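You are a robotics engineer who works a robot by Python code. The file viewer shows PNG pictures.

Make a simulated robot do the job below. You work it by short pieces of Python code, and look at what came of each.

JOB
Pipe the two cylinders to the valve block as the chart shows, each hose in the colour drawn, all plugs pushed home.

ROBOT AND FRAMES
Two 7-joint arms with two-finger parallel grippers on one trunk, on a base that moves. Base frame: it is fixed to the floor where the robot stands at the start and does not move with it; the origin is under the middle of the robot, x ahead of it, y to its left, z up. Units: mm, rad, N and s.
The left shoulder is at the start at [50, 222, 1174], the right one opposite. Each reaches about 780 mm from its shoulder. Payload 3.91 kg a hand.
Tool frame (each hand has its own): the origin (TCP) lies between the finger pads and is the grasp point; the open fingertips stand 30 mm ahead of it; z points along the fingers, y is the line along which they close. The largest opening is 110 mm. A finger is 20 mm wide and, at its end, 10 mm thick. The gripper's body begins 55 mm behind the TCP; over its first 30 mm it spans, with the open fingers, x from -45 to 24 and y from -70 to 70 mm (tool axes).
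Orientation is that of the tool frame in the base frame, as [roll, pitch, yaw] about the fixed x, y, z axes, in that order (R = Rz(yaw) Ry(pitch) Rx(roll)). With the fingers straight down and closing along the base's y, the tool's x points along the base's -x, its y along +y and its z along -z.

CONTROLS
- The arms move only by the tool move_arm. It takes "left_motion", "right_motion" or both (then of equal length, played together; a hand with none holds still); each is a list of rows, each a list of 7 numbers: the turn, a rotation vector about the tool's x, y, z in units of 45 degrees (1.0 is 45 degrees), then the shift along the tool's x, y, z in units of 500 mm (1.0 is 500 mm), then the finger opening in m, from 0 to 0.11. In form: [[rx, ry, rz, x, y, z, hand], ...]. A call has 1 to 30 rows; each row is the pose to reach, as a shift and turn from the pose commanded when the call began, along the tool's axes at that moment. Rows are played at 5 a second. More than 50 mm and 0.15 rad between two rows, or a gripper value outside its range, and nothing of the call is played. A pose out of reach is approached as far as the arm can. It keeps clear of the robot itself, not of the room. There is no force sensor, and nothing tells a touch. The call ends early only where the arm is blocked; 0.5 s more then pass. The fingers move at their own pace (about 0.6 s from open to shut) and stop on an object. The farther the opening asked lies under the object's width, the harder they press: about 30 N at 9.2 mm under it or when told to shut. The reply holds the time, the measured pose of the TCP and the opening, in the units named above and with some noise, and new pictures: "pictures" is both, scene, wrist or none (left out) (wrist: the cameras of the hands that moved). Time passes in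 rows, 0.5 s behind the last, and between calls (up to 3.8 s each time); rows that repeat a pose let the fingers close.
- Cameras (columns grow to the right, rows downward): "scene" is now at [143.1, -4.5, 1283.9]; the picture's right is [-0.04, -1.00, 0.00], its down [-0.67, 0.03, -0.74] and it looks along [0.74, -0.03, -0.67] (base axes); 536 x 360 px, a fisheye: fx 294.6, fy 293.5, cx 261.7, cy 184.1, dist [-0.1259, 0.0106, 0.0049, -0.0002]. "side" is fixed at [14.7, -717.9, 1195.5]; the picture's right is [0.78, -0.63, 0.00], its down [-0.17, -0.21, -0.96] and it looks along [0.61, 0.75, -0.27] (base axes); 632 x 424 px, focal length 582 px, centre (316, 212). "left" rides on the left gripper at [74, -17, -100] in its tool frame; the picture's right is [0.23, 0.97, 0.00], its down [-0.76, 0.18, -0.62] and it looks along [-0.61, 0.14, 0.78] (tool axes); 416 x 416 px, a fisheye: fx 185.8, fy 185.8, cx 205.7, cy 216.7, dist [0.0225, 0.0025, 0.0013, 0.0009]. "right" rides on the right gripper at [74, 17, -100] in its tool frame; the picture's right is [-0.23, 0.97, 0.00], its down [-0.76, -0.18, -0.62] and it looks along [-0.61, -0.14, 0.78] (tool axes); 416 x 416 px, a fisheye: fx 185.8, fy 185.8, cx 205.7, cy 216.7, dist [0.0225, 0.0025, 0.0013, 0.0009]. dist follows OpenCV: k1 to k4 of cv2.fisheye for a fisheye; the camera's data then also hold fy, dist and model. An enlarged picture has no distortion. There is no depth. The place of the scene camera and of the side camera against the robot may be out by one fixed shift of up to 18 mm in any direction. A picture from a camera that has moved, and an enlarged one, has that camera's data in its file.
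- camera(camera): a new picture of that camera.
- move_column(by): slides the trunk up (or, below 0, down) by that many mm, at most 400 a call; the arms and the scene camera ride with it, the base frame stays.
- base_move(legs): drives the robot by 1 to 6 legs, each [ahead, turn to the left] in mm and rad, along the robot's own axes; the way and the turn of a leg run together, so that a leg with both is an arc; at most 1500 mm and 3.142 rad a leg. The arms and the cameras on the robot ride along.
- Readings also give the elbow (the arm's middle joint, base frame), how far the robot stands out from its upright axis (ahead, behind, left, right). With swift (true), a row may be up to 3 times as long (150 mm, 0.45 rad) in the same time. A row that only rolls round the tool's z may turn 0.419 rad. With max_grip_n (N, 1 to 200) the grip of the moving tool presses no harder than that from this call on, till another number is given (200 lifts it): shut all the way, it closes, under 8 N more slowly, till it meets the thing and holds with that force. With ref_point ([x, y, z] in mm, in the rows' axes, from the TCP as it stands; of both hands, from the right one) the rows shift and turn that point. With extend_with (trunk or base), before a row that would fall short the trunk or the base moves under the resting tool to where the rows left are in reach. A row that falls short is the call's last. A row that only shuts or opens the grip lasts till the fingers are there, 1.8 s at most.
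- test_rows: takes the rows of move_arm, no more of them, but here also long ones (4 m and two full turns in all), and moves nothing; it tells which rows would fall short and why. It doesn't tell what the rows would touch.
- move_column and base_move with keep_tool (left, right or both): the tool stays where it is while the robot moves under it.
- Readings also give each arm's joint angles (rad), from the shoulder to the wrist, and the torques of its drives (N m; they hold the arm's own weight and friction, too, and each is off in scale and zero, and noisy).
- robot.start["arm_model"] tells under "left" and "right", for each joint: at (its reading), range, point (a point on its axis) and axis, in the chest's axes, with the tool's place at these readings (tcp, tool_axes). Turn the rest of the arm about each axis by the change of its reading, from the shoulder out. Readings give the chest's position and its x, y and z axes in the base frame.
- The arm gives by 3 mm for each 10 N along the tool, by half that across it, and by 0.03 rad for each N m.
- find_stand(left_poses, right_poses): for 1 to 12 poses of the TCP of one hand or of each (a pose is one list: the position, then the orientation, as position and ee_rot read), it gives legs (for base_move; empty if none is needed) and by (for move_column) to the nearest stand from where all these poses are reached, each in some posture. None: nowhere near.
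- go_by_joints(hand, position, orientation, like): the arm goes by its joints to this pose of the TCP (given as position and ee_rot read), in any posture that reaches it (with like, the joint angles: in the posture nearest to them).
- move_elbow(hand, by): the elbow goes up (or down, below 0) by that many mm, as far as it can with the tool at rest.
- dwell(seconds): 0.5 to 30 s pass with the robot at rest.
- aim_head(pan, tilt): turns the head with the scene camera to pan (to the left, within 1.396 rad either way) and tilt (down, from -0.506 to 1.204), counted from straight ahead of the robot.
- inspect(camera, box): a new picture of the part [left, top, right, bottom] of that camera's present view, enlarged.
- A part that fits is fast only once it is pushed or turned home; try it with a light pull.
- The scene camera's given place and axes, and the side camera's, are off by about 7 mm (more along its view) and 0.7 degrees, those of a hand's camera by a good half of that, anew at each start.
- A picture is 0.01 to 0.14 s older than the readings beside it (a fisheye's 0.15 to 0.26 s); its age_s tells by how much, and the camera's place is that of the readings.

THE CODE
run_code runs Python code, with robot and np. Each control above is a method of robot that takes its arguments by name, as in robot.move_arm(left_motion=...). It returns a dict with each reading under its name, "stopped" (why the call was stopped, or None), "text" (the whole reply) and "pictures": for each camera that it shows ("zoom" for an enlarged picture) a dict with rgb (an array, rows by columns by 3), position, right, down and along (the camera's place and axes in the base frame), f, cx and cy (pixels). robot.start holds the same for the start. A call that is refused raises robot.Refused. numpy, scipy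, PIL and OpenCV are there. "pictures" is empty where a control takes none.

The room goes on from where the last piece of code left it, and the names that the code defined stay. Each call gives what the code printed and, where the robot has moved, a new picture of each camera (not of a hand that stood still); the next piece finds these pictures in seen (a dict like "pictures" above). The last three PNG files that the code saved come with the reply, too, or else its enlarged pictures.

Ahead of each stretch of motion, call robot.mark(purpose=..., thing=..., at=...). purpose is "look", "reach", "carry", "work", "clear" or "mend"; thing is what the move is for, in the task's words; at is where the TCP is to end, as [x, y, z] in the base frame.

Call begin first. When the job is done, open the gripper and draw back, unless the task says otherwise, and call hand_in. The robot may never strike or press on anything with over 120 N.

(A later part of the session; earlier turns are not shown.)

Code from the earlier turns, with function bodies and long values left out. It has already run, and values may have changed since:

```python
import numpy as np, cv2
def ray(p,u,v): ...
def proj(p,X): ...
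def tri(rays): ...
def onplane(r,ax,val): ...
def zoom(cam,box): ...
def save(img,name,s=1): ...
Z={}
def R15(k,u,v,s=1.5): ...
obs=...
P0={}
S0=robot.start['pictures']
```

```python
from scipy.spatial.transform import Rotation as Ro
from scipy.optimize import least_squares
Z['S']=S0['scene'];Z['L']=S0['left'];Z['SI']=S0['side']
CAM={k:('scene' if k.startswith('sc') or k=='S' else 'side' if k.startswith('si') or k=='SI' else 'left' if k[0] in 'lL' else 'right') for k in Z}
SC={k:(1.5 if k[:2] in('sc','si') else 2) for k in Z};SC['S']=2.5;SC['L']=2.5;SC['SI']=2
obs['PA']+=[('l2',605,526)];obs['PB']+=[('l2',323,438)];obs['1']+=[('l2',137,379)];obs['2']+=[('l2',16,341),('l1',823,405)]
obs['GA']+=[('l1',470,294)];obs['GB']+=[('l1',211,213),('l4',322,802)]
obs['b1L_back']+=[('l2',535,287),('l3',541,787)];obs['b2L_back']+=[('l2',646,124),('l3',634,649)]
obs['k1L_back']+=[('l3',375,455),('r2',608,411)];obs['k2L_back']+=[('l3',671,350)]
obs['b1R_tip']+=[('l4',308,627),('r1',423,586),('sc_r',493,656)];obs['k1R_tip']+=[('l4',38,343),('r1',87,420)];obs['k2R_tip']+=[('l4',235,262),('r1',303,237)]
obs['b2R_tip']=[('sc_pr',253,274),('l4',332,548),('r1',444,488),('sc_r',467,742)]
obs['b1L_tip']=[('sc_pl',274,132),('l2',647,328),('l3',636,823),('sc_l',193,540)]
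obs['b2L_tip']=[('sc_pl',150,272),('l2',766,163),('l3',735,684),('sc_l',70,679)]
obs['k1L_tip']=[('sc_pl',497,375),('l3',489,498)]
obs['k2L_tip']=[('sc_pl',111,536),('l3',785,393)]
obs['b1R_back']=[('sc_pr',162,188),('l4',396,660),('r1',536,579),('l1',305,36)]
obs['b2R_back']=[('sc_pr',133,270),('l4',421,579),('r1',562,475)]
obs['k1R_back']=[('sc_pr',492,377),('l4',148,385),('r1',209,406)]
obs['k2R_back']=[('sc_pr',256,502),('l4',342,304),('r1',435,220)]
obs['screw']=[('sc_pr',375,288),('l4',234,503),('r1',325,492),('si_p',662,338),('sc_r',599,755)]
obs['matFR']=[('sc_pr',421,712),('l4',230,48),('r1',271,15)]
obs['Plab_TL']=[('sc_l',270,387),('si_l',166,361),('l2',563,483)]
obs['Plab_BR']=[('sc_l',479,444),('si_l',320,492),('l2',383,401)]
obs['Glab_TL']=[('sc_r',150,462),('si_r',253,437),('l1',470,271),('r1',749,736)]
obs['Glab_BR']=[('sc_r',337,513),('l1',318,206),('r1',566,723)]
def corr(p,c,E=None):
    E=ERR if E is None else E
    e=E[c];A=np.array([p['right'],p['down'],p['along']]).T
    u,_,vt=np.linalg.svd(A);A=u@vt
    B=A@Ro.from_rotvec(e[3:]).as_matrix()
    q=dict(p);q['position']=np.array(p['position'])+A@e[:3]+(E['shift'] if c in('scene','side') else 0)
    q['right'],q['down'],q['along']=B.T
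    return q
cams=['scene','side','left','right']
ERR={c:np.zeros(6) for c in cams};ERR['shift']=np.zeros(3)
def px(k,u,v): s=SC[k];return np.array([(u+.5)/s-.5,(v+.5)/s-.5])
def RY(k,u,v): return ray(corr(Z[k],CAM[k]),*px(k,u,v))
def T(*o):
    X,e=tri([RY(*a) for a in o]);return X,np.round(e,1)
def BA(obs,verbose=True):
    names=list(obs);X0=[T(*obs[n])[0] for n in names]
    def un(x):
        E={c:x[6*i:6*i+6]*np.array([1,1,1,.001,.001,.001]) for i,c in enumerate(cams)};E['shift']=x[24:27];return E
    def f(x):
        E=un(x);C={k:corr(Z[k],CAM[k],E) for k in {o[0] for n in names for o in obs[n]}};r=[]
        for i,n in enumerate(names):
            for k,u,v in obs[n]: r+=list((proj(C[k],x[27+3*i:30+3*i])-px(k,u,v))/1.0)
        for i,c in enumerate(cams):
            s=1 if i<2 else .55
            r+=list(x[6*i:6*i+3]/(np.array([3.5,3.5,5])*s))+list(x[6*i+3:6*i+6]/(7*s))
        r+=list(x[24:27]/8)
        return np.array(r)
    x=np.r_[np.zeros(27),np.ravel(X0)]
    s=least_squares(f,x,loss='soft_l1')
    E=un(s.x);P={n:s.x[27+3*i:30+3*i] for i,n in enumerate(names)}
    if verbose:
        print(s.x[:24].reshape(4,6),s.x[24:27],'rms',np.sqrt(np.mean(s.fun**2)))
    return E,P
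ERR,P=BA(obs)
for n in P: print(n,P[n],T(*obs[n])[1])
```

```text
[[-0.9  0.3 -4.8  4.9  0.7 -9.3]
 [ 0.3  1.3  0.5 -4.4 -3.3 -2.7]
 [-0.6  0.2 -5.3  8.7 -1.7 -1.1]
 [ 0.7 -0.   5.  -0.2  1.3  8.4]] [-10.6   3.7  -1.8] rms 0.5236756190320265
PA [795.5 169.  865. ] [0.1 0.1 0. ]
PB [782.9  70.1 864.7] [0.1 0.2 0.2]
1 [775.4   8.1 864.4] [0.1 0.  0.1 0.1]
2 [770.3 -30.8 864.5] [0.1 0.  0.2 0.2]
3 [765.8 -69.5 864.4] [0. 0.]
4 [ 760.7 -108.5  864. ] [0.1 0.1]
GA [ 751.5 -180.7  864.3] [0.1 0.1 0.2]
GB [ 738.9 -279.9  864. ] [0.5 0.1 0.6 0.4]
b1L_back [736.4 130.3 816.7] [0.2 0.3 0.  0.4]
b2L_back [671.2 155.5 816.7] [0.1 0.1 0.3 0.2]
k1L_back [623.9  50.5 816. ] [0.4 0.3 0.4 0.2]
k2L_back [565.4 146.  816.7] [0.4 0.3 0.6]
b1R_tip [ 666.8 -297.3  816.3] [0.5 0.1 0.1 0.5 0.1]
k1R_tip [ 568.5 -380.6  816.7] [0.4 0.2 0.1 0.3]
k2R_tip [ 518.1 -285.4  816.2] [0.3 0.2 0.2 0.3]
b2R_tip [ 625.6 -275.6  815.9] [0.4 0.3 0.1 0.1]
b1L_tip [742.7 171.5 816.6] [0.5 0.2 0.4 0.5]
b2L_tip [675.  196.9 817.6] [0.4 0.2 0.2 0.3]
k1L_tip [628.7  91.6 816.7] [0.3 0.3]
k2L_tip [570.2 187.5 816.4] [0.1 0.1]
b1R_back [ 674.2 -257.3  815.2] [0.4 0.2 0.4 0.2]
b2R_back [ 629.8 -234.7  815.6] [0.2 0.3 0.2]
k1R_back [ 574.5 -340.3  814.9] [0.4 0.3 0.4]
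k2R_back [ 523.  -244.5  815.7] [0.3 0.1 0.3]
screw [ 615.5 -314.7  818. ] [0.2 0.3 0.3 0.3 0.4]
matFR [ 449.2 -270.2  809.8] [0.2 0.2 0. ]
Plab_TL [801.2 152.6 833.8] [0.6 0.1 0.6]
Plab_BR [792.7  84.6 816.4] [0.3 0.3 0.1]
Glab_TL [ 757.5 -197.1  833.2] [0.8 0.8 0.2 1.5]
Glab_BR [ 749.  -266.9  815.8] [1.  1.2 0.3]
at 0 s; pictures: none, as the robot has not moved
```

```python
a=np.arctan2(P['PA'][0]-P['GB'][0],P['PA'][1]-P['GB'][1]);print(np.degrees(a))
U=np.array([np.cos(a),-np.sin(a),0]);V=np.array([np.sin(a),np.cos(a),0]);W=np.array([0,0,1.])
B=np.array([U,V,W]).T
def tb(X): return B.T@np.array(X)
def fb(x): return B@np.array(x,float)
for n in P: print(n,tb(P[n]))
ex={'benchFL':[('S',360,578),('SI',419,506),('L',598,295)],
'handle_top':[('S',175,82),('L',890,315)],
'handle_bot':[('SI',344,392),('L',635,242),('S',305,545)],
'handle_mountTop':[('S',122,135),('L',930,365)],
'handle_mountBot':[('S',245,516),('SI',322,362)],
'chartTL':[('S',453,57),('SI',732,102)],
'chartTR':[('SI',1141,104),('L',44,602)],
'chartBL':[('S',468,252),('SI',727,332)],
'chartBR':[('S',897,274),('SI',1104,434),('L',152,474)],
'pin1':[('sc_pr',773,305),('si_p',568,144)],
'pin2':[('S',1137,497),('SI',1108,722)],
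'spring':[('sc_pr',500,133),('l4',88,568),('r1',218,663)],
'knob1FR':[('sc_m',288,130),('si_l',663,103)],
'valveFR':[('sc_m',618,293),('si_r',33,50)],
'vtopFR':[('sc_m',347,203),('si_l',700,220)],
'GBtopFR':[('sc_r',468,322),('si_r',682,287)],
'PAtopFR':[('sc_l',233,214),('si_l',173,127)],
}
for n,o in ex.items():
    X,e=T(*o);print(n,X,tb(X),e)
for n,o,z in [('wall/bench back',('S',457,372),809.5),('bench left',('sc_pl',2,418),809.5),('bench left',('sc_pl',222,2),809.5),('bench left',('l3',830,630),809.5),('bench left',('l3',725,830),809.5),('benchFR',('S',1168,615),809.5),('shelf foot',('S',950,882),0),('legFL',('S',522,832),0),('legFR',('S',918,845),0),('door floor',('S',445,890),0),('door floor',('L',668,35),0),('door floor',('L',580,230),0),('frame floor',('S',490,843),0),('wheel',('L',575,97),0),('wheel',('L',430,70),0),('die corner',('r1',168,382),835),('die corner',('sc_pr',541,400),835)]:
    X=onplane(RY(*o),2,z);print(n,X,tb(X))
```

```text
7.186516176383277
PA [768.1 267.2 865. ]
PB [768.  167.4 864.7]
1 [768.3 105.  864.4]
2 [768.1  65.8 864.5]
3 [768.5  26.8 864.4]
4 [768.3 -12.5 864. ]
GA [768.2 -85.3 864.3]
GB [ 768.1 -185.3  864. ]
b1L_back [714.3 221.3 816.7]
b2L_back [646.4 238.3 816.7]
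k1L_back [612.7 128.2 816. ]
k2L_back [542.7 215.6 816.7]
b1R_tip [ 698.8 -211.6  816.3]
k1R_tip [ 611.6 -306.5  816.7]
k2R_tip [ 549.7 -218.3  816.2]
b2R_tip [ 655.2 -195.2  815.9]
b1L_tip [715.4 263.  816.6]
b2L_tip [645.1 279.8 817.6]
k1L_tip [612.3 169.6 816.7]
k2L_tip [542.3 257.3 816.4]
b1R_back [ 701.1 -171.   815.2]
b2R_back [ 654.2 -154.1  815.6]
k1R_back [ 612.6 -265.8  814.9]
k2R_back [ 549.4 -177.1  815.7]
screw [ 650.  -235.2  818. ]
matFR [ 479.5 -211.8  809.8]
Plab_TL [775.8 251.7 833.8]
Plab_BR [775.9 183.1 816.4]
Glab_TL [ 776.2 -100.8  833.2]
Glab_BR [ 776.5 -171.1  815.8]
benchFL [511.2 237.8 814.1] [477.5 299.9 814.1] [3.7 0.5 3.7]
handle_top [ 441.9  231.6 1270.9] [ 409.5  285.1 1270.9] [0.5 0.5]
handle_bot [439.3 229.7 938.5] [407.1 282.9 938.5] [1.6 2.2 1.2]
handle_mountTop [ 445.8  281.1 1251.8] [ 407.1  334.7 1251.8] [0.4 0.4]
handle_mountBot [441.8 276.8 959.6] [403.7 329.9 959.6] [2. 2.]
chartTL [ 852.6  174.2 1189. ] [ 824.1  279.5 1189. ] [0.5 0.5]
chartTR [ 800.5 -286.6 1187.5] [ 830.  -184.2 1187.5] [1.5 1.5]
chartBL [857.1 177.4 952.1] [828.1 283.2 952.1] [1.3 1.3]
chartBR [ 794.6 -290.   954.6] [ 824.6 -188.3  954.6] [2.5 1.1 1.9]
pin1 [ 510.2 -361.   910.2] [ 551.3 -294.3  910.2] [0.5 0.5]
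pin2 [ 494.9 -469.7  904. ] [ 549.8 -404.1  904. ] [1.2 1.2]
spring [ 647.5 -358.1  859.7] [ 687.2 -274.3  859.7] [0.3 0.1 0.4]
knob1FR [787.2 -29.2 941.9] [784.7  69.6 941.9] [0.4 0.4]
valveFR [ 768.5 -127.5  897.2] [778.4 -30.3 897.2] [0.4 0.4]
vtopFR [782.6 -46.5 919.4] [782.2  51.8 919.4] [1.4 1.4]
GBtopFR [ 746.9 -293.6  896.7] [ 777.7 -197.8  896.7] [0.2 0.2]
PAtopFR [804.4 155.2 897. ] [778.6 254.6 897. ] [0.1 0.1]
wall/bench back [829.1 203.4 809.5] [797.2 305.5 809.5]
bench left [623.  230.  809.5] [589.3 306.1 809.5]
bench left [826.9 203.5 809.5] [795.  305.4 809.5]
bench left [648.9 228.3 809.5] [615.2 307.7 809.5]
bench left [740.8 209.9 809.5] [708.7 301.  809.5]
benchFR [ 412.3 -535.4  809.5] [ 476.  -479.7  809.5]
shelf foot [ 358.7 -574.9    0. ] [ 427.8 -525.6    0. ]
legFL [552.9 218.9   0. ] [521.2 286.3   0. ]
legFR [ 459.7 -521.1    0. ] [ 521.3 -459.5    0. ]
door floor [411.4 360.7   0. ] [363.1 409.4   0. ]
door floor [-230.5  371.4    0. ] [-275.2  339.6    0. ]
door floor [417.5 291.3   0. ] [377.8 341.2   0. ]
frame floor [524.3 278.7   0. ] [485.4 342.1   0. ]
wheel [ 45.  181.4   0. ] [ 22.  185.6   0. ]
wheel [  45.7 -208.4    0. ] [  71.4 -201.     0. ]
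die corner [ 548.4 -339.1  835. ] [ 586.5 -267.8  835. ]
die corner [ 545.5 -337.4  835. ] [ 583.4 -266.5  835. ]
at 0 s; pictures: none, as the robot has not moved
```

```python
def vline(*o):
    rs=[]
    for q in o:
        p,d=RY(*q);p=p.copy();p[2]=0;d=d.copy();d[2]=0;rs.append((p,d/np.linalg.norm(d)))
    A=np.zeros((2,2));b=np.zeros(2)
    for p,d in rs:
        M=np.eye(2)-np.outer(d[:2],d[:2]);A+=M;b+=M@p[:2]
    X=np.r_[np.linalg.solve(A,b),0];return tb(X)
print('corner',vline(('S',428,100),('S',450,320),('SI',738,50),('SI',735,90)))
print('frame/wall',vline(('S',255,50),('S',300,320),('SI',452,200),('SI',459,480)))
print('frame near',vline(('S',192,30),('S',235,290),('SI',390,200),('SI',408,600)))
print('post left edge',vline(('S',1200,600),('S',1300,440),('SI',1222,5),('SI',1118,820)))
print('post right edge',vline(('S',1240,600),('S',1338,450),('SI',1222,5),('SI',1118,820)))
print('post hole',vline(('S',1238,575),('S',1305,465),('SI',1238,366),('SI',1186,715)))
AM=robot.start['arm_model']
def fk(h,q):
    m=AM[h];Rm=np.eye(3);t=np.zeros(3);pts=[];axs=[]
    for i in range(7):
        p=np.array(m['point'][i]);ax=np.array(m['axis'][i]);ax=ax/np.linalg.norm(ax)
        pts.append(Rm@p+t);axs.append(Rm@ax)
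        Ri=Ro.from_rotvec(ax*(q[i]-m['at'][i])).as_matrix()
        t=Rm@(p-Ri@p)+t;Rm=Rm@Ri
    return Rm@np.array(m['tcp'])+t,Rm@np.array(m['tool_axes']).T,np.array(pts),np.array(axs)
for h in('left','right'):
    p,Rr,pts,ax=fk(h,np.zeros(7));print(h,p,'\n',Rr,'\n',pts,'\n',ax)
r=robot.test_rows(left_motion=[[0,0,0,0,0.1,0.4,0.05]]);print(r['text'])
print(robot.start['text'])
```

```text
corner [866.9 330.9   0. ]
frame/wall [527.2 313.1   0. ]
frame near [471.  322.6   0. ]
post left edge [ 447.9 -481.1    0. ]
post right edge [ 413.8 -503.     0. ]
post hole [ 441.1 -505.9    0. ]
left [  50.   222.3 -775.6] 
 [[-1.  0. -0.]
 [ 0.  1.  0.]
 [ 0.  0. -1.]] 
 [[  50.   157.8    0. ]
 [  50.   222.2    0. ]
 [  50.   222.3  -89.3]
 [  70.   222.3 -297.6]
 [  50.   222.2 -389.8]
 [  50.   222.2 -585.6]
 [  50.   222.3 -640.6]] 
 [[ 0. -1.  0.]
 [ 1.  0. -0.]
 [ 0. -0.  1.]
 [ 0. -1. -0.]
 [ 0. -0.  1.]
 [-0. -1. -0.]
 [ 0. -0.  1.]]
right [  50.  -222.2 -775.6] 
 [[-1. -0.  0.]
 [-0.  1. -0.]
 [-0. -0. -1.]] 
 [[  50.  -157.8    0. ]
 [  50.  -222.2    0. ]
 [  50.  -222.3  -89.3]
 [  70.1 -222.2 -297.6]
 [  50.1 -222.2 -389.7]
 [  50.  -222.2 -585.6]
 [  50.  -222.2 -640.6]] 
 [[ 0. -1.  0.]
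 [-1.  0. -0.]
 [ 0.  0. -1.]
 [-0. -1.  0.]
 [-0. -0. -1.]
 [-0. -1.  0.]
 [ 0. -0. -1.]]
every row is in reach
time: 0.0
left_position: [536.8, 139.1, 1287.5]
left_ee_rot: [-3.141, 0.0, -3.141]
left_grip_width: 110.1
left_joint angles: [2.203, 0.084, -1.881, 0.483, 2.093, -2.011, 0.419]
left_joint torques: [13.59, 0.39, 2.08, -2.11, -0.1, 0.47, 0.04]
left_elbow: [293.5, 227.0, 1345.4]
right_position: [320.6, -119.3, 1197.5]
right_ee_rot: [3.14, 0.0, 3.141]
right_grip_width: 110.1
right_joint angles: [1.862, 0.599, -1.126, 1.963, -1.072, 2.011, -1.607]
right_joint torques: [10.07, -0.86, 4.91, -2.1, 0.04, -0.03, 0.03]
right_elbow: [296.6, -376.1, 1253.4]
trunk travel left (down, up): [-416.0, 66.0]
robot x, y, heading: [0.3, 0.1, 0.002]
stands out: [581.0, 293.0, 296.0, 443.0]
chest position: [-1.4, 0.2, 1175.1]
chest axes: [[1.0, 0.0, 0.0], [0.0, 1.0, 0.0], [0.0, 0.0, 1.0]]
head pan, tilt: [-0.044, 0.731]
at 0 s; pictures: scene, side
```

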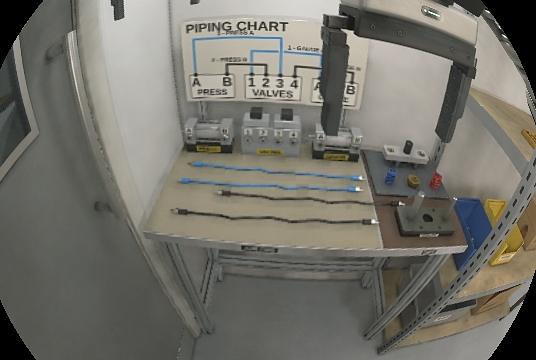

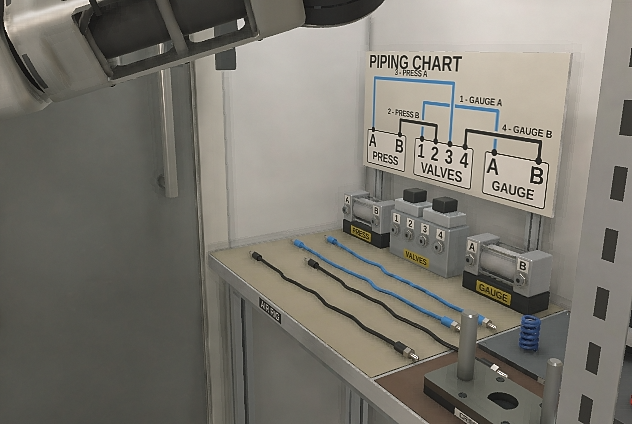

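```python
TILT=np.radians(13);LG=26.5
def toolR(yaw,lean=0,t=None,pitch=0):
    t=TILT if t is None else t
    z=np.array([np.sin(t),0,-np.cos(t)]);x=np.array([-np.cos(t),0,-np.sin(t)]);y=np.cross(z,x)
    return Ro.from_euler('xyz',[lean,pitch,yaw]).as_matrix()@np.array([x,y,z]).T
def gp(G,yaw,lean=0):
    Rr=toolR(yaw,lean);return np.array(G,float)-LG*Rr[:,2],Rr
def Rz(a): return Ro.from_rotvec([0,0,a]).as_matrix()
def swivel(h,pts):
    S,E,Wr=pts[1],pts[3],pts[5];n=(Wr-S)/np.linalg.norm(Wr-S)
    dn=np.array([0,0,-1.]);dn=dn-n*(dn@n);dn/=np.linalg.norm(dn);o=np.cross(n,dn)*(1 if h=='left' else -1)
    e=E-S;return np.arctan2(e@o,e@dn)
def ik(h,p,Rr,sw,q0=None):
    lo,hi=np.array(AM[h]['range']).T
    q0=np.array([.7,.3,-.4,1.2,.4,-1.6,.5]) if q0 is None else q0
    def f(q):
        pp,RR,pts,_=fk(h,q);return np.r_[pp-p,200*Ro.from_matrix(RR@Rr.T).as_rotvec(),50*(swivel(h,pts)-sw)]
    s=least_squares(f,q0,max_nfev=40);return s.x,np.linalg.norm(s.fun),np.min(np.minimum(s.x-lo,hi-s.x))
def clear(pts):
    # pts in bench frame; returns clearances (axis to surface) handle, frame/wall, post, table
    L=np.vstack([np.linspace(pts[1],pts[3],10),np.linspace(pts[3],pts[5],10)])
    hd=np.min(np.sqrt((L[:,0]-408)**2+(L[:,1]-284)**2+np.maximum(0,np.maximum(938-L[:,2],L[:,2]-1271))**2))-13
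    po=np.min(np.hypot(np.maximum(0,np.abs(L[:,0]-435)-25),np.maximum(0,L[:,1]+481)))
    return min(hd,313-L[:,1].max(),po)
d2=np.radians
KP={'left':{'b1L':gp([714,231,816],d2(90)),'b2L':gp([646,248,816],d2(90)),'k1L':gp([612,138,816],d2(90)),'k2L':gp([542,226,816],d2(90)),'PA':gp([750,267,864],0,d2(18)),'PB':gp([750,167,864],0),'1':gp([750,105,864],0),'4':gp([750,-12,864],0)},
'right':{'b1R':gp([701,-181,816],d2(-90)),'k2R':gp([549,-187,816],d2(-90)),'2':gp([750,66,864],0),'3':gp([750,27,864],0),'GA':gp([750,-85,864],0),'GB':gp([750,-185,864],0)}}
print(KP['left']['PA'][1][:,2])
np.set_printoptions(precision=2,suppress=True,linewidth=170)
def report(u0,v0,hd,zc,sws):
    c=np.array([u0,v0,zc]);Rc=Rz(hd)
    for h in KP:
        for n,(p,Rr) in KP[h].items():
            out=[]
            for sw in sws:
                q,e,m=ik(h,Rc.T@(p-c),Rc.T@Rr,sw);pts=fk(h,q)[2]@Rc.T+c
                out.append('sw%.1f e%.0f lim%.2f cl%.0f E%s'%(sw,e,m,clear(pts),np.round(pts[3]).astype(int)))
            print(h,n,' | '.join(out),q)
report(190,-70,0,1200,[0,.4,.8])
```

```text
[ 0.2  0.3 -0.9]
left b1L sw0.0 e0 lim0.19 cl108 E[431 164 971] | sw0.4 e0 lim0.19 cl53 E[432 223 982] | sw0.8 e0 lim0.26 cl14 E[ 440  272 1014] [ 0.76  0.46 -0.66  1.2   0.53 -1.75  1.91]
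left b2L sw0.0 e0 lim0.08 cl99 E[374 168 934] | sw0.4 e0 lim0.06 cl33 E[372 243 948] | sw0.8 e0 lim0.16 cl-1 E[381 307 988] [ 0.52  0.58 -0.52  1.56  0.52 -1.85  1.96]
left k1L sw0.0 e0 lim-0.03 cl145 E[347 134 922] | sw0.4 e0 lim-0.04 cl69 E[367 213 937] | sw0.8 e0 lim0.07 cl-0 E[397 277 979] [ 0.57  0.48 -0.77  1.71  0.56 -1.94  2.28]
left k2L sw0.0 e0 lim-0.04 cl105 E[281 156 905] | sw0.4 e0 lim-0.06 cl55 E[283 248 921] | sw0.8 e0 lim0.05 cl-14 E[303 327 967] [ 0.19  0.66 -0.42  2.01  0.5  -1.96  2.11]
left PA sw0.0 e0 lim0.31 cl101 E[430 173 971] | sw0.4 e0 lim0.28 cl37 E[427 237 983] | sw0.8 e0 lim0.34 cl-6 E[ 431  293 1019] [ 0.75  0.53 -0.6   1.34  0.41 -1.66  0.28]
left PB sw0.0 e0 lim0.23 cl113 E[432 158 972] | sw0.4 e0 lim0.28 cl51 E[433 225 985] | sw0.8 e0 lim0.40 cl8 E[ 441  281 1022] [ 0.79  0.49 -0.65  1.37  0.69 -1.6   0.45]
left 1 sw0.0 e0 lim0.23 cl135 E[433 132 973] | sw0.4 e0 lim0.27 cl79 E[443 197 986] | sw0.8 e0 lim0.39 cl38 E[ 458  252 1022] [ 0.84  0.39 -0.76  1.36  0.67 -1.61  0.57]
left 4 sw0.0 e0 lim0.18 cl161 E[441  81 991] | sw0.4 e0 lim0.31 cl132 E[ 463  134 1003] | sw0.8 e0 lim0.41 cl102 E[ 487  178 1035] [ 0.94  0.14 -0.92  1.2   0.63 -1.59  0.76]
right b1R sw0.0 e0 lim0.14 cl234 E[ 432 -226  981] | sw0.4 e0 lim0.13 cl202 E[ 453 -275  992] | sw0.8 e0 lim0.21 cl167 E[ 477 -315 1021] [ 0.88  0.13 -0.95  1.12  0.57 -1.79  2.28]
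right k2R sw0.0 e0 lim-0.13 cl245 E[ 312 -257  913] | sw0.4 e0 lim-0.14 cl160 E[ 357 -330  928] | sw0.8 e0 lim-0.01 cl96 E[ 409 -385  973] [ 0.6   0.37 -1.03  1.84  0.61 -2.01  2.63]
right 2 sw0.0 e8 lim-0.23 cl254 E[ 470 -114 1136] | sw0.4 e8 lim-0.23 cl254 E[ 470 -114 1137] | sw0.8 e8 lim-0.19 cl254 E[ 470 -114 1136] [ 1.25 -0.59 -0.87  0.14  0.51 -1.22  0.74]
right 3 sw0.0 e0 lim-0.13 cl252 E[ 464 -137 1078] | sw0.4 e0 lim-0.03 cl248 E[ 478 -156 1083] | sw0.8 e0 lim0.04 cl244 E[ 491 -170 1096] [ 1.14 -0.36 -1.03  0.55  0.61 -1.39  0.82]
right GA sw0.0 e0 lim0.11 cl242 E[ 446 -200 1005] | sw0.4 e0 lim0.29 cl218 E[ 470 -247 1015] | sw0.8 e0 lim0.43 cl194 E[ 495 -284 1045] [ 0.98  0.03 -0.97  1.09  0.62 -1.57  0.8 ]
right GB sw0.0 e0 lim0.25 cl223 E[ 436 -247  980] | sw0.4 e0 lim0.28 cl174 E[ 453 -307  992] | sw0.8 e0 lim0.40 cl125 E[ 474 -357 1027] [ 0.89  0.27 -0.85  1.3   0.64 -1.61  0.68]
at 0 s; pictures: none, as the robot has not moved
```

```python
KP['right']['2']=gp([750,66,864],0,d2(18));KP['right']['3']=gp([750,27,864],0,d2(10))
def report2(u0,v0,hd,zc,sws=(0,.3,.6)):
    c=np.array([u0,v0,zc]);Rc=Rz(hd);print('---',u0,v0,hd,zc)
    for h in KP:
        s=''
        for n,(p,Rr) in KP[h].items():
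            s+=' '+n+':'
            for sw in sws:
                q,e,m=ik(h,Rc.T@(p-c),Rc.T@Rr,sw);pts=fk(h,q)[2]@Rc.T+c
                s+=('%.2f/%.0f '%(m,clear(pts)) if e<1 else 'X ')
        print(h,s)
for st in [(190,-110,0,1235),(220,-110,0,1235),(220,-90,0,1235),(200,-110,0.1,1235),(200,-80,-0.1,1235)]: report2(*st)
for h in('left','right'):
    q=np.array(robot.start[h+'_joint angles']);print(h,swivel(h,fk(h,q)[2]))
```

```text
--- 190 -110 0 1235
left  b1L:0.33/131 0.32/93 0.35/57  b2L:0.21/114 0.20/79 0.23/36  k1L:0.10/169 0.08/119 0.12/69  k2L:0.11/120 0.09/90 0.12/56  PA:0.44/111 0.42/78 0.44/37  PB:0.33/138 0.36/90 0.43/48  1:0.33/161 0.35/115 0.42/74  4:0.24/197 0.37/166 0.43/136 
right  b1R:0.13/204 0.25/187 0.30/170  k2R:-0.02/216 -0.03/158 0.02/108  2:X X X  3:-0.15/220 -0.12/218 -0.09/217  GA:0.04/211 0.15/199 0.25/186  GB:0.21/193 0.36/165 0.44/134 
--- 220 -110 0 1235
left  b1L:0.26/131 0.25/89 0.28/48  b2L:0.18/114 0.16/78 0.19/31  k1L:0.07/168 0.05/114 0.09/59  k2L:0.11/123 0.08/92 0.12/56  PA:0.38/111 0.36/76 0.38/29  PB:0.27/140 0.30/87 0.38/40  1:0.27/161 0.29/110 0.37/66  4:0.26/190 0.31/159 0.37/127 
right  b1R:0.16/194 0.18/176 0.22/157  k2R:-0.05/202 -0.06/144 -0.00/96  2:-0.13/204 -0.05/201 0.01/198  3:-0.10/203 -0.01/200 0.06/195  GA:0.06/199 0.20/187 0.31/173  GB:0.23/186 0.31/157 0.37/122 
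--- 220 -90 0 1235
left  b1L:0.25/123 0.23/76 0.26/36  b2L:0.16/112 0.14/65 0.18/17  k1L:0.06/155 0.04/100 0.08/43  k2L:0.10/114 0.07/82 0.10/44  PA:0.37/111 0.34/63 0.36/17  PB:0.27/127 0.30/74 0.38/30  1:0.27/147 0.29/99 0.36/58  4:0.23/175 0.31/146 0.37/117 
right  b1R:0.18/210 0.17/190 0.21/167  k2R:-0.05/217 -0.06/155 -0.00/103  2:-0.07/219 0.02/216 0.09/212  3:-0.05/219 0.05/215 0.14/209  GA:0.10/215 0.24/201 0.36/185  GB:0.25/202 0.31/170 0.37/129 
--- 200 -110 0.1 1235
left  b1L:0.36/129 0.35/93 0.38/60  b2L:0.23/114 0.21/77 0.25/36  k1L:0.11/167 0.09/119 0.13/71  k2L:0.11/118 0.09/88 0.13/55  PA:0.45/111 0.45/78 0.47/38  PB:0.36/135 0.39/90 0.46/49  1:0.33/159 0.38/115 0.44/76  4:0.17/196 0.31/167 0.44/139 
right  b1R:0.18/198 0.17/180 0.21/160  k2R:-0.05/206 -0.06/146 -0.00/97  2:-0.03/207 0.05/205 0.12/201  3:-0.01/207 0.09/204 0.17/198  GA:0.14/203 0.28/191 0.40/176  GB:0.29/190 0.31/161 0.37/123 
--- 200 -80 -0.1 1235
left  b1L:0.24/120 0.23/73 0.26/34  b2L:0.16/110 0.14/62 0.17/14  k1L:0.06/153 0.03/97 0.07/40  k2L:0.09/113 0.06/80 0.10/40  PA:0.36/111 0.33/60 0.35/15  PB:0.26/125 0.29/72 0.37/28  1:0.26/144 0.29/96 0.36/56  4:0.28/171 0.31/143 0.37/115 
right  b1R:0.10/227 0.22/209 0.31/190  k2R:-0.00/240 -0.02/179 0.03/125  2:X X X  3:-0.17/245 -0.12/243 -0.08/240  GA:0.01/236 0.12/222 0.21/207  GB:0.18/215 0.33/184 0.45/150 
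left 1.9714284965301332
right 1.4130382105027814
at 0 s; pictures: none, as the robot has not moved
```

```python
save(S0['right'],'r.png',2.5)
Z['r3']=zoom('right',[140,0,290,150]);save(Z['r3'],'r3.png',2)
KP['right']['2']=gp([750,66,864],0,d2(18))
report2(225,-95,.125,1230)
def basepath(legs,n=8):
    x=np.zeros(2);th=0;out=[(x.copy(),th)]
    for d,t in legs:
        for i in range(n):
            x=x+d/n*np.array([np.cos(th+t/n/2),np.sin(th+t/n/2)]);th+=t/n;out.append((x.copy(),th))
    return out
legs=[[80,-.68],[115,0],[60,.68]]
bp=basepath(legs);print(bp[-1],tb(np.r_[bp[-1][0],0]))
pr=np.array([390,-70,-235.]);Rr=toolR(d2(-10),0,d2(35))
qr,e,m=ik('right',pr,Rr,0.25);print(qr,e,m);pts=fk('right',qr)[2];print(pts)
ql=np.array(robot.start['left_joint angles']);ptl=fk('left',ql)[2]
for x,th in bp[::2]:
    c=np.r_[x,1230];M=lambda p:(p@Rz(th).T+c)@B
    hand=np.array([pr+Rr@np.array(o) for o in [(0,-80,-60),(0,80,-60),(0,-65,30),(100,0,-100)]])
    print(round(th,2),'R arm',round(clear(M(pts))),'hand',M(hand)[[0,2]].round().tolist(),'L',M(ptl)[3].round(),'knee',M(np.array([-293,220,0.]))[1].round())
```

```text
--- 225 -95 0.125 1230
left  b1L:0.28/121 0.27/79 0.30/42  b2L:0.17/110 0.15/66 0.19/21  k1L:0.07/157 0.04/104 0.09/51  k2L:0.08/113 0.05/81 0.09/45  PA:0.40/111 0.37/65 0.39/22  PB:0.30/127 0.33/77 0.40/34  1:0.30/149 0.32/103 0.39/63  4:0.14/181 0.30/152 0.41/124 
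right  b1R:0.10/201 0.08/182 0.13/154  k2R:-0.09/203 -0.10/141 -0.04/93  2:0.04/203 0.17/203 0.27/199  3:0.06/203 0.19/202 0.30/197  GA:0.19/203 0.28/193 0.33/177  GB:0.22/196 0.23/163 0.30/120 
(array([ 218.92, -118.12]), 8.326672684688674e-17) [231.97 -89.8    0.  ]
[ 0.32  0.04 -0.73  2.21 -0.26 -2.03  0.76] 1.6381808287509627e-11 -0.019004716088407037
[[  50.   -157.8     0.  ]
 [  50.   -222.2     0.  ]
 [  78.28 -225.6   -84.63]
 [ 158.44 -219.94 -277.87]
 [ 207.35 -160.93 -223.01]
 [ 282.67  -51.14  -79.36]
 [ 313.76  -56.62 -124.4 ]]
0 R arm 310 hand [[357.0, -99.0, 1044.0], [410.0, -86.0, 970.0]] L [ 263.  263. 1401.] knee 182.0
-0.17 R arm 350 hand [[355.0, -157.0, 1044.0], [409.0, -154.0, 970.0]] L [ 324.  216. 1401.] knee 234.0
-0.34 R arm 346 hand [[344.0, -214.0, 1044.0], [397.0, -220.0, 970.0]] L [ 376.  159. 1401.] knee 276.0
-0.51 R arm 329 hand [[323.0, -268.0, 1044.0], [374.0, -283.0, 970.0]] L [ 417.   94. 1401.] knee 306.0
-0.68 R arm 297 hand [[292.0, -318.0, 1044.0], [341.0, -342.0, 970.0]] L [ 447.   22. 1401.] knee 325.0
-0.68 R arm 274 hand [[317.0, -333.0, 1044.0], [365.0, -357.0, 970.0]] L [ 471.    7. 1401.] knee 309.0
-0.68 R arm 251 hand [[341.0, -349.0, 1044.0], [390.0, -372.0, 970.0]] L [ 496.   -8. 1401.] knee 294.0
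-0.68 R arm 228 hand [[366.0, -364.0, 1044.0], [414.0, -387.0, 970.0]] L [ 520.  -23. 1401.] knee 279.0
-0.68 R arm 205 hand [[390.0, -379.0, 1044.0], [439.0, -402.0, 970.0]] L [ 545.  -38. 1401.] knee 264.0
-0.51 R arm 197 hand [[451.0, -345.0, 1044.0], [503.0, -359.0, 970.0]] L [ 546.   17. 1401.] knee 230.0
-0.34 R arm 175 hand [[506.0, -301.0, 1044.0], [560.0, -307.0, 970.0]] L [ 538.   72. 1401.] knee 189.0
-0.17 R arm 170 hand [[553.0, -248.0, 1044.0], [606.0, -245.0, 970.0]] L [ 521.  125. 1401.] knee 142.0
0.0 R arm 190 hand [[589.0, -189.0, 1044.0], [642.0, -176.0, 970.0]] L [ 495.  173. 1401.] knee 92.0
at 0 s; pictures: r.png, r3.png
```

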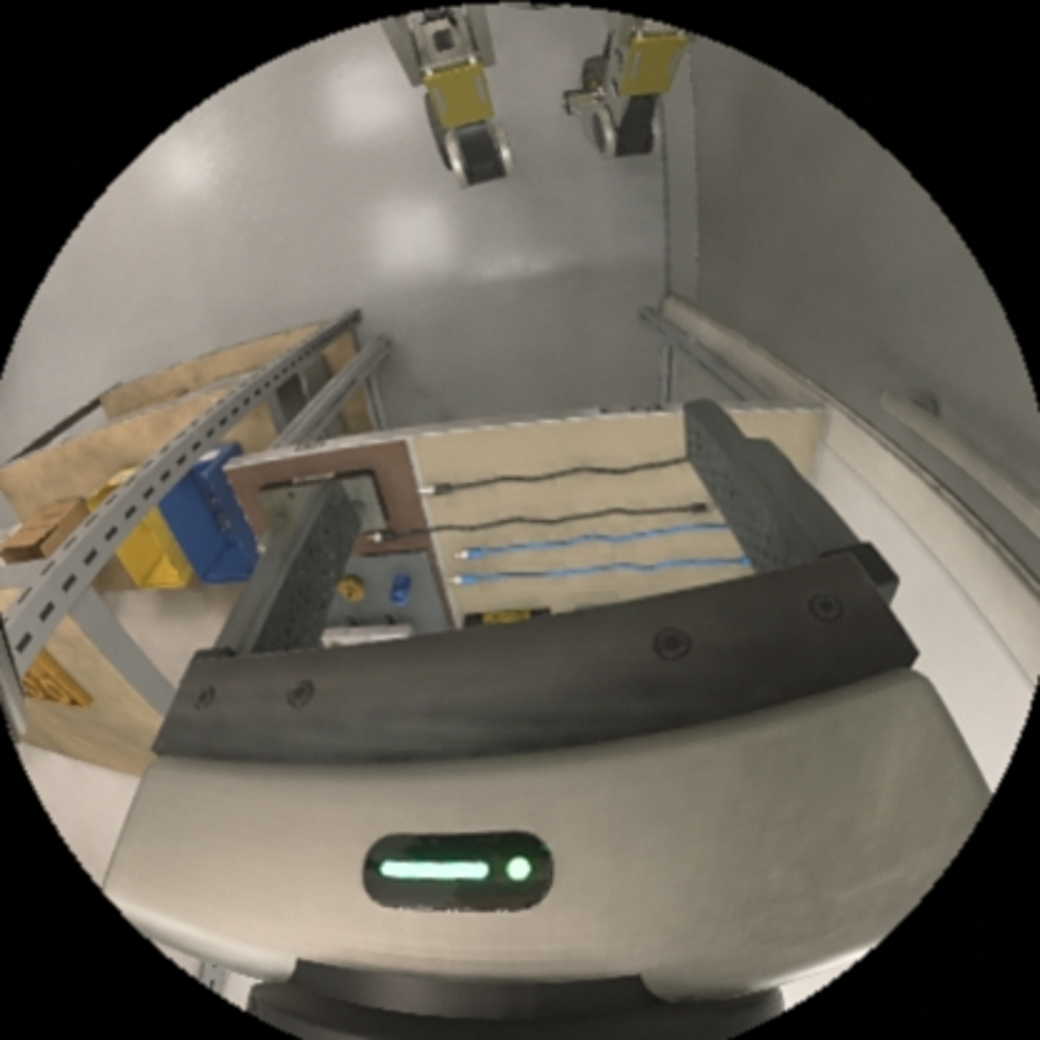

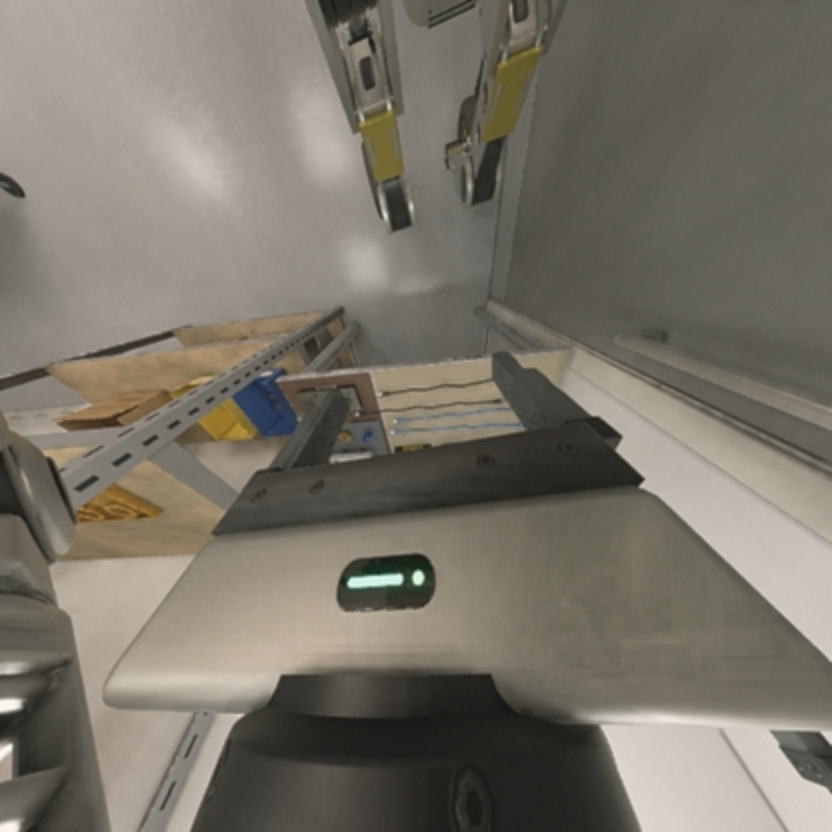

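```python
for st in [(225,-90,.125,1238),(205,-90,.125,1238),(205,-80,.125,1238),(190,-85,.16,1238),(205,-90,.2,1238)]:
    c=np.array([st[0],st[1],st[3]]);Rc=Rz(st[2]);print(st)
    for nm,(p,Rr) in {'k2R':gp([549,-187,816],d2(-90)),'k2R lean':gp([549,-187,816],d2(-90),d2(7)),'k2R up':gp([549,-187,880],d2(-80)),'2':KP['right']['2'],'3':KP['right']['3']}.items():
        s=''
        for sw in(0,.3,.6,.8,1.0):
            q,e,m=ik('right',Rc.T@(p-c),Rc.T@Rr,sw);pts=fk('right',q)[2]@Rc.T+c
            s+=('%.2f/%.0f '%(m,clear(pts)) if e<1 else 'X ')
        print('  ',nm,s,q,Rr[:,2])
```

```text
(225, -90, 0.125, 1238)
   k2R -0.06/207 -0.07/144 -0.01/94 0.06/75 0.06/65  [ 0.63  0.54 -1.26  1.94  0.71 -1.84  2.94] [ 0.   -0.22 -0.97]
   k2R lean 0.04/207 0.00/139 0.03/86 0.09/68 -0.01/60  [ 0.62  0.55 -1.32  2.01  0.58 -1.83  3.01] [ 0.12 -0.22 -0.97]
   k2R up -0.25/207 -0.27/147 -0.20/98 -0.11/76 0.01/71  [ 0.71  0.55 -1.21  2.11  0.81 -2.    2.84] [ 0.04 -0.22 -0.97]
   2 0.05/207 0.18/207 0.28/203 0.33/200 0.37/197  [ 1.01 -0.03 -1.24  1.01  0.86 -1.16  1.13] [ 0.22  0.3  -0.93]
   3 0.07/207 0.21/206 0.31/201 0.37/197 0.41/194  [ 1.01  0.01 -1.22  1.08  0.8  -1.31  1.13] [ 0.22  0.17 -0.96]
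(205, -90, 0.125, 1238)
   k2R -0.04/218 -0.06/154 -0.00/101 0.07/80 0.12/67  [ 0.64  0.52 -1.22  1.88  0.72 -1.84  2.88] [ 0.   -0.22 -0.97]
   k2R lean 0.05/218 0.01/151 0.05/94 0.11/73 0.05/62  [ 0.62  0.54 -1.27  1.95  0.59 -1.82  2.95] [ 0.12 -0.22 -0.97]
   k2R up -0.23/218 -0.26/155 -0.19/104 -0.10/80 0.02/67  [ 0.72  0.54 -1.17  2.04  0.81 -1.99  2.78] [ 0.04 -0.22 -0.97]
   2 0.04/218 0.15/216 0.25/211 0.29/208 0.33/205  [ 1.04 -0.07 -1.22  0.88  0.9  -1.12  1.05] [ 0.22  0.3  -0.93]
   3 0.06/218 0.18/215 0.28/209 0.34/205 0.38/201  [ 1.04 -0.03 -1.21  0.96  0.82 -1.27  1.05] [ 0.22  0.17 -0.96]
(205, -80, 0.125, 1238)
   k2R -0.04/226 -0.06/161 -0.00/106 0.07/83 0.14/69  [ 0.62  0.55 -1.2   1.9   0.71 -1.84  2.86] [ 0.   -0.22 -0.97]
   k2R lean 0.06/226 0.02/158 0.05/99 0.11/75 0.07/63  [ 0.6   0.57 -1.25  1.97  0.58 -1.82  2.93] [ 0.12 -0.22 -0.97]
   k2R up -0.23/226 -0.25/161 -0.19/107 -0.10/82 0.02/66  [ 0.7   0.57 -1.15  2.06  0.8  -1.99  2.76] [ 0.04 -0.22 -0.97]
   2 0.06/226 0.18/224 0.28/219 0.33/215 0.37/211  [ 1.03 -0.03 -1.21  0.93  0.89 -1.14  1.05] [ 0.22  0.3  -0.93]
   3 0.08/226 0.21/223 0.31/216 0.37/211 0.41/207  [ 1.03  0.01 -1.2   1.    0.82 -1.28  1.06] [ 0.22  0.17 -0.96]
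(190, -85, 0.16, 1238)
   k2R -0.04/227 -0.05/163 0.00/108 0.08/85 0.16/70  [ 0.61  0.55 -1.16  1.87  0.71 -1.83  2.84] [ 0.   -0.22 -0.97]
   k2R lean 0.06/228 0.02/161 0.06/102 0.11/77 0.09/64  [ 0.59  0.58 -1.2   1.94  0.58 -1.81  2.91] [ 0.12 -0.22 -0.97]
   k2R up -0.22/228 -0.25/163 -0.18/108 -0.09/84 0.02/67  [ 0.69  0.58 -1.11  2.03  0.8  -1.99  2.74] [ 0.04 -0.22 -0.97]
   2 0.08/229 0.19/226 0.28/221 0.33/217 0.37/214  [ 1.05 -0.03 -1.19  0.87  0.91 -1.12  1.02] [ 0.22  0.3  -0.93]
   3 0.10/229 0.22/225 0.32/218 0.38/213 0.42/209  [ 1.04  0.02 -1.18  0.94  0.83 -1.27  1.03] [ 0.22  0.17 -0.96]
(205, -90, 0.2, 1238)
   k2R -0.05/215 -0.07/150 -0.01/98 0.07/77 0.09/66  [ 0.58  0.59 -1.16  1.94  0.71 -1.84  2.91] [ 0.   -0.22 -0.97]
   k2R lean 0.05/215 0.01/146 0.04/90 0.10/70 0.02/60  [ 0.56  0.61 -1.21  2.01  0.57 -1.83  2.98] [ 0.12 -0.22 -0.97]
   k2R up -0.25/215 -0.27/152 -0.20/101 -0.11/78 0.01/68  [ 0.66  0.61 -1.11  2.11  0.8  -2.    2.81] [ 0.04 -0.22 -0.97]
   2 0.11/215 0.24/214 0.35/210 0.41/206 0.45/203  [ 1.01  0.05 -1.19  1.02  0.86 -1.16  1.12] [ 0.22  0.3  -0.93]
   3 0.13/215 0.27/213 0.38/207 0.45/203 0.49/199  [ 1.01  0.09 -1.17  1.08  0.8  -1.31  1.11] [ 0.22  0.17 -0.96]
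at 0 s; pictures: none, as the robot has not moved
```

```python
def eul(Rm): return Ro.from_matrix(Rm).as_euler('xyz').tolist()
pr=np.array([415,-70,-235.]);Rr=toolR(d2(-5),0,d2(45))
qr,e,m=ik('right',pr,Rr,0.3);print(qr,e,m)
q0=np.array(robot.start['right_joint angles'])
for s in np.linspace(0,1,7):
    p,_,pts,_=fk('right',q0+(qr-q0)*s);print(p.round(),pts[3].round())
robot.mark(purpose='reach',thing='blue hose',at=[415,-70,1002])
r=robot.move_column(by=62);print(r['text'])
try:
    r=robot.go_by_joints(hand='right',position=(pr+np.array(r['chest position'])).tolist(),orientation=eul(Rr),like=qr.tolist());print(r['text'])
except robot.Refused as ex: print('refused',ex)
```

```text
[ 0.29  0.11 -0.76  2.2  -0.31 -1.8   0.73] 3.075507736003347e-13 0.2098387967392299
[ 320. -120.   23.] [ 293. -375.   82.]
[276.  12.   9.] [ 317. -354.   18.]
[265.  88.  73.] [ 322. -333.  -53.]
[334.  93. 128.] [ 306. -311. -124.]
[443.  46.  85.] [ 271. -288. -190.]
[492. -17. -65.] [ 217. -266. -243.]
[ 415.  -70. -235.] [ 150. -242. -280.]
time: 1.3
left_position: [535.7, 139.5, 1348.8]
left_ee_rot: [-3.141, 0.0, -3.141]
left_grip_width: 110.1
left_joint angles: [2.204, 0.084, -1.888, 0.485, 2.1, -2.009, 0.419]
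left_joint torques: [13.98, -0.12, 1.73, -2.35, -0.05, 0.36, -0.04]
left_elbow: [296.7, 226.3, 1409.0]
right_position: [320.8, -119.6, 1259.7]
right_ee_rot: [3.14, 0.0, 3.141]
right_grip_width: 110.1
right_joint angles: [1.862, 0.6, -1.126, 1.962, -1.073, 2.011, -1.609]
right_joint torques: [10.79, -1.25, 4.79, -2.39, 0.11, 0.08, -0.03]
right_elbow: [294.0, -373.0, 1317.2]
trunk travel left (down, up): [-478.0, 4.0]
robot x, y, heading: [0.3, 0.1, 0.002]
stands out: [581.0, 293.0, 296.0, 444.0]
chest position: [-0.5, -0.1, 1235.5]
chest axes: [[1.0, 0.0, -0.0003], [0.0, 1.0, 0.0002], [0.0003, -0.0002, 1.0]]
head pan, tilt: [-0.044, 0.731]
time: 6.7
left_position: [535.4, 139.8, 1349.4]
left_ee_rot: [-3.141, 0.0, -3.141]
left_grip_width: 110.1
left_joint angles: [2.204, 0.08, -1.89, 0.48, 2.1, -2.011, 0.415]
left_joint torques: [13.62, 0.42, 1.77, -1.82, -0.09, 0.48, 0.03]
left_elbow: [294.7, 226.8, 1407.3]
right_position: [414.7, -69.9, 1000.0]
right_ee_rot: [-3.141, 0.789, 3.053]
right_grip_width: 110.1
right_joint angles: [0.635, 0.374, -1.077, 2.203, 0.01, -1.861, 1.178]
right_joint torques: [8.29, -0.77, 3.76, 3.99, -0.74, 0.15, 0.03]
right_elbow: [224.4, -314.5, 1011.1]
trunk travel left (down, up): [-478.0, 4.0]
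robot x, y, heading: [0.3, 0.1, 0.002]
stands out: [581.0, 293.0, 295.0, 380.0]
chest position: [-0.8, 0.2, 1235.6]
chest axes: [[1.0, 0.0, 0.0], [0.0, 1.0, -0.0001], [0.0, 0.0001, 1.0]]
head pan, tilt: [-0.044, 0.731]
at 7 s; pictures: scene, right, left, side
```

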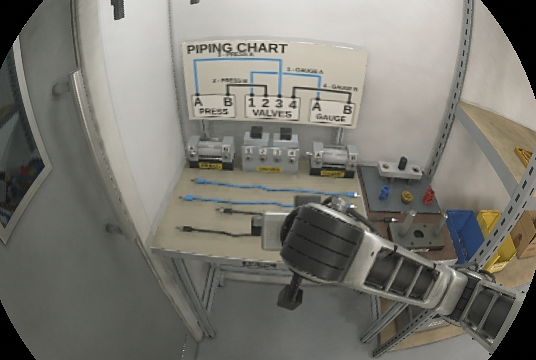

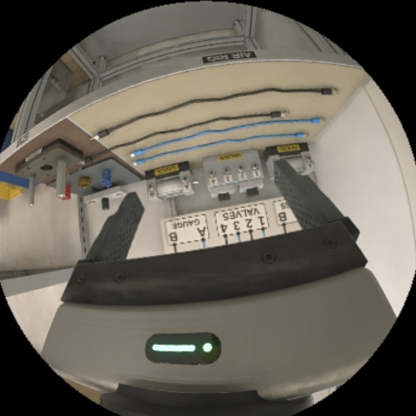

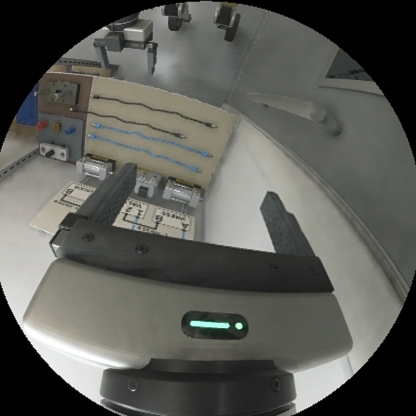

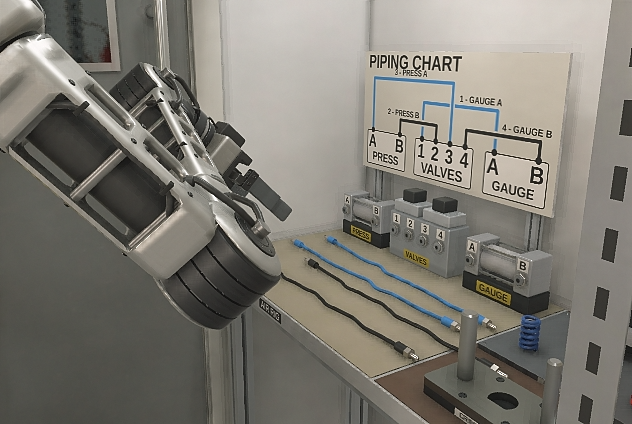

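```python
qr=np.array(r['right_joint angles']);pts=fk('right',qr)[2];print('sw',swivel('right',pts))
legs=[[75,-.68],[116,0],[45,.715]]
bp=basepath(legs);print(bp[-1],tb(np.r_[bp[-1][0],0]))
for x,th in bp[::2]:
    c=np.r_[x,1236];M=lambda p:(p@Rz(th).T+c)@B
    hand=np.array([pr+Rr@np.array(o) for o in [(0,-80,-60),(0,80,-60),(0,-65,30),(100,0,-100)]])
    print(round(th,2),'R arm',round(clear(M(pts))),'hand',M(hand)[[0,2]].round().tolist(),'knee',M(np.array([-293,200,0.]))[1].round())
def zs(name,cam,box,s=2):
    Z[name]=zoom(cam,box);CAM[name]=cam;SC[name]=s;save(Z[name],name+'.png',s);return Z[name]
zs('r4','right',[125,135,205,215]);zs('r5','right',[190,120,270,200]);zs('r6','right',[255,95,335,175]);
```

```text
sw 0.7800808967953414
(array([ 201.36, -111.44]), 0.03499999999999995) [213.72 -85.38   0.  ]
0 R arm 246 hand [[381.0, -99.0, 1043.0], [444.0, -82.0, 980.0]] knee 162.0
-0.17 R arm 239 hand [[378.0, -161.0, 1043.0], [443.0, -155.0, 980.0]] knee 214.0
-0.34 R arm 252 hand [[364.0, -222.0, 1043.0], [429.0, -227.0, 980.0]] knee 256.0
-0.51 R arm 273 hand [[339.0, -280.0, 1043.0], [403.0, -295.0, 980.0]] knee 288.0
-0.68 R arm 280 hand [[306.0, -332.0, 1043.0], [366.0, -358.0, 980.0]] knee 309.0
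-0.68 R arm 251 hand [[331.0, -348.0, 1043.0], [391.0, -374.0, 980.0]] knee 293.0
-0.68 R arm 223 hand [[355.0, -363.0, 1043.0], [415.0, -389.0, 980.0]] knee 278.0
-0.68 R arm 195 hand [[380.0, -378.0, 1043.0], [440.0, -404.0, 980.0]] knee 263.0
-0.68 R arm 167 hand [[405.0, -393.0, 1043.0], [465.0, -420.0, 980.0]] knee 248.0
-0.5 R arm 126 hand [[467.0, -352.0, 1043.0], [531.0, -367.0, 980.0]] knee 212.0
-0.32 R arm 73 hand [[521.0, -300.0, 1043.0], [587.0, -303.0, 980.0]] knee 169.0
-0.14 R arm 76 hand [[566.0, -239.0, 1043.0], [630.0, -231.0, 980.0]] knee 119.0
0.03 R arm 124 hand [[598.0, -171.0, 1043.0], [660.0, -151.0, 980.0]] knee 65.0
at 7 s; pictures: r4.png, r5.png, r6.png
```

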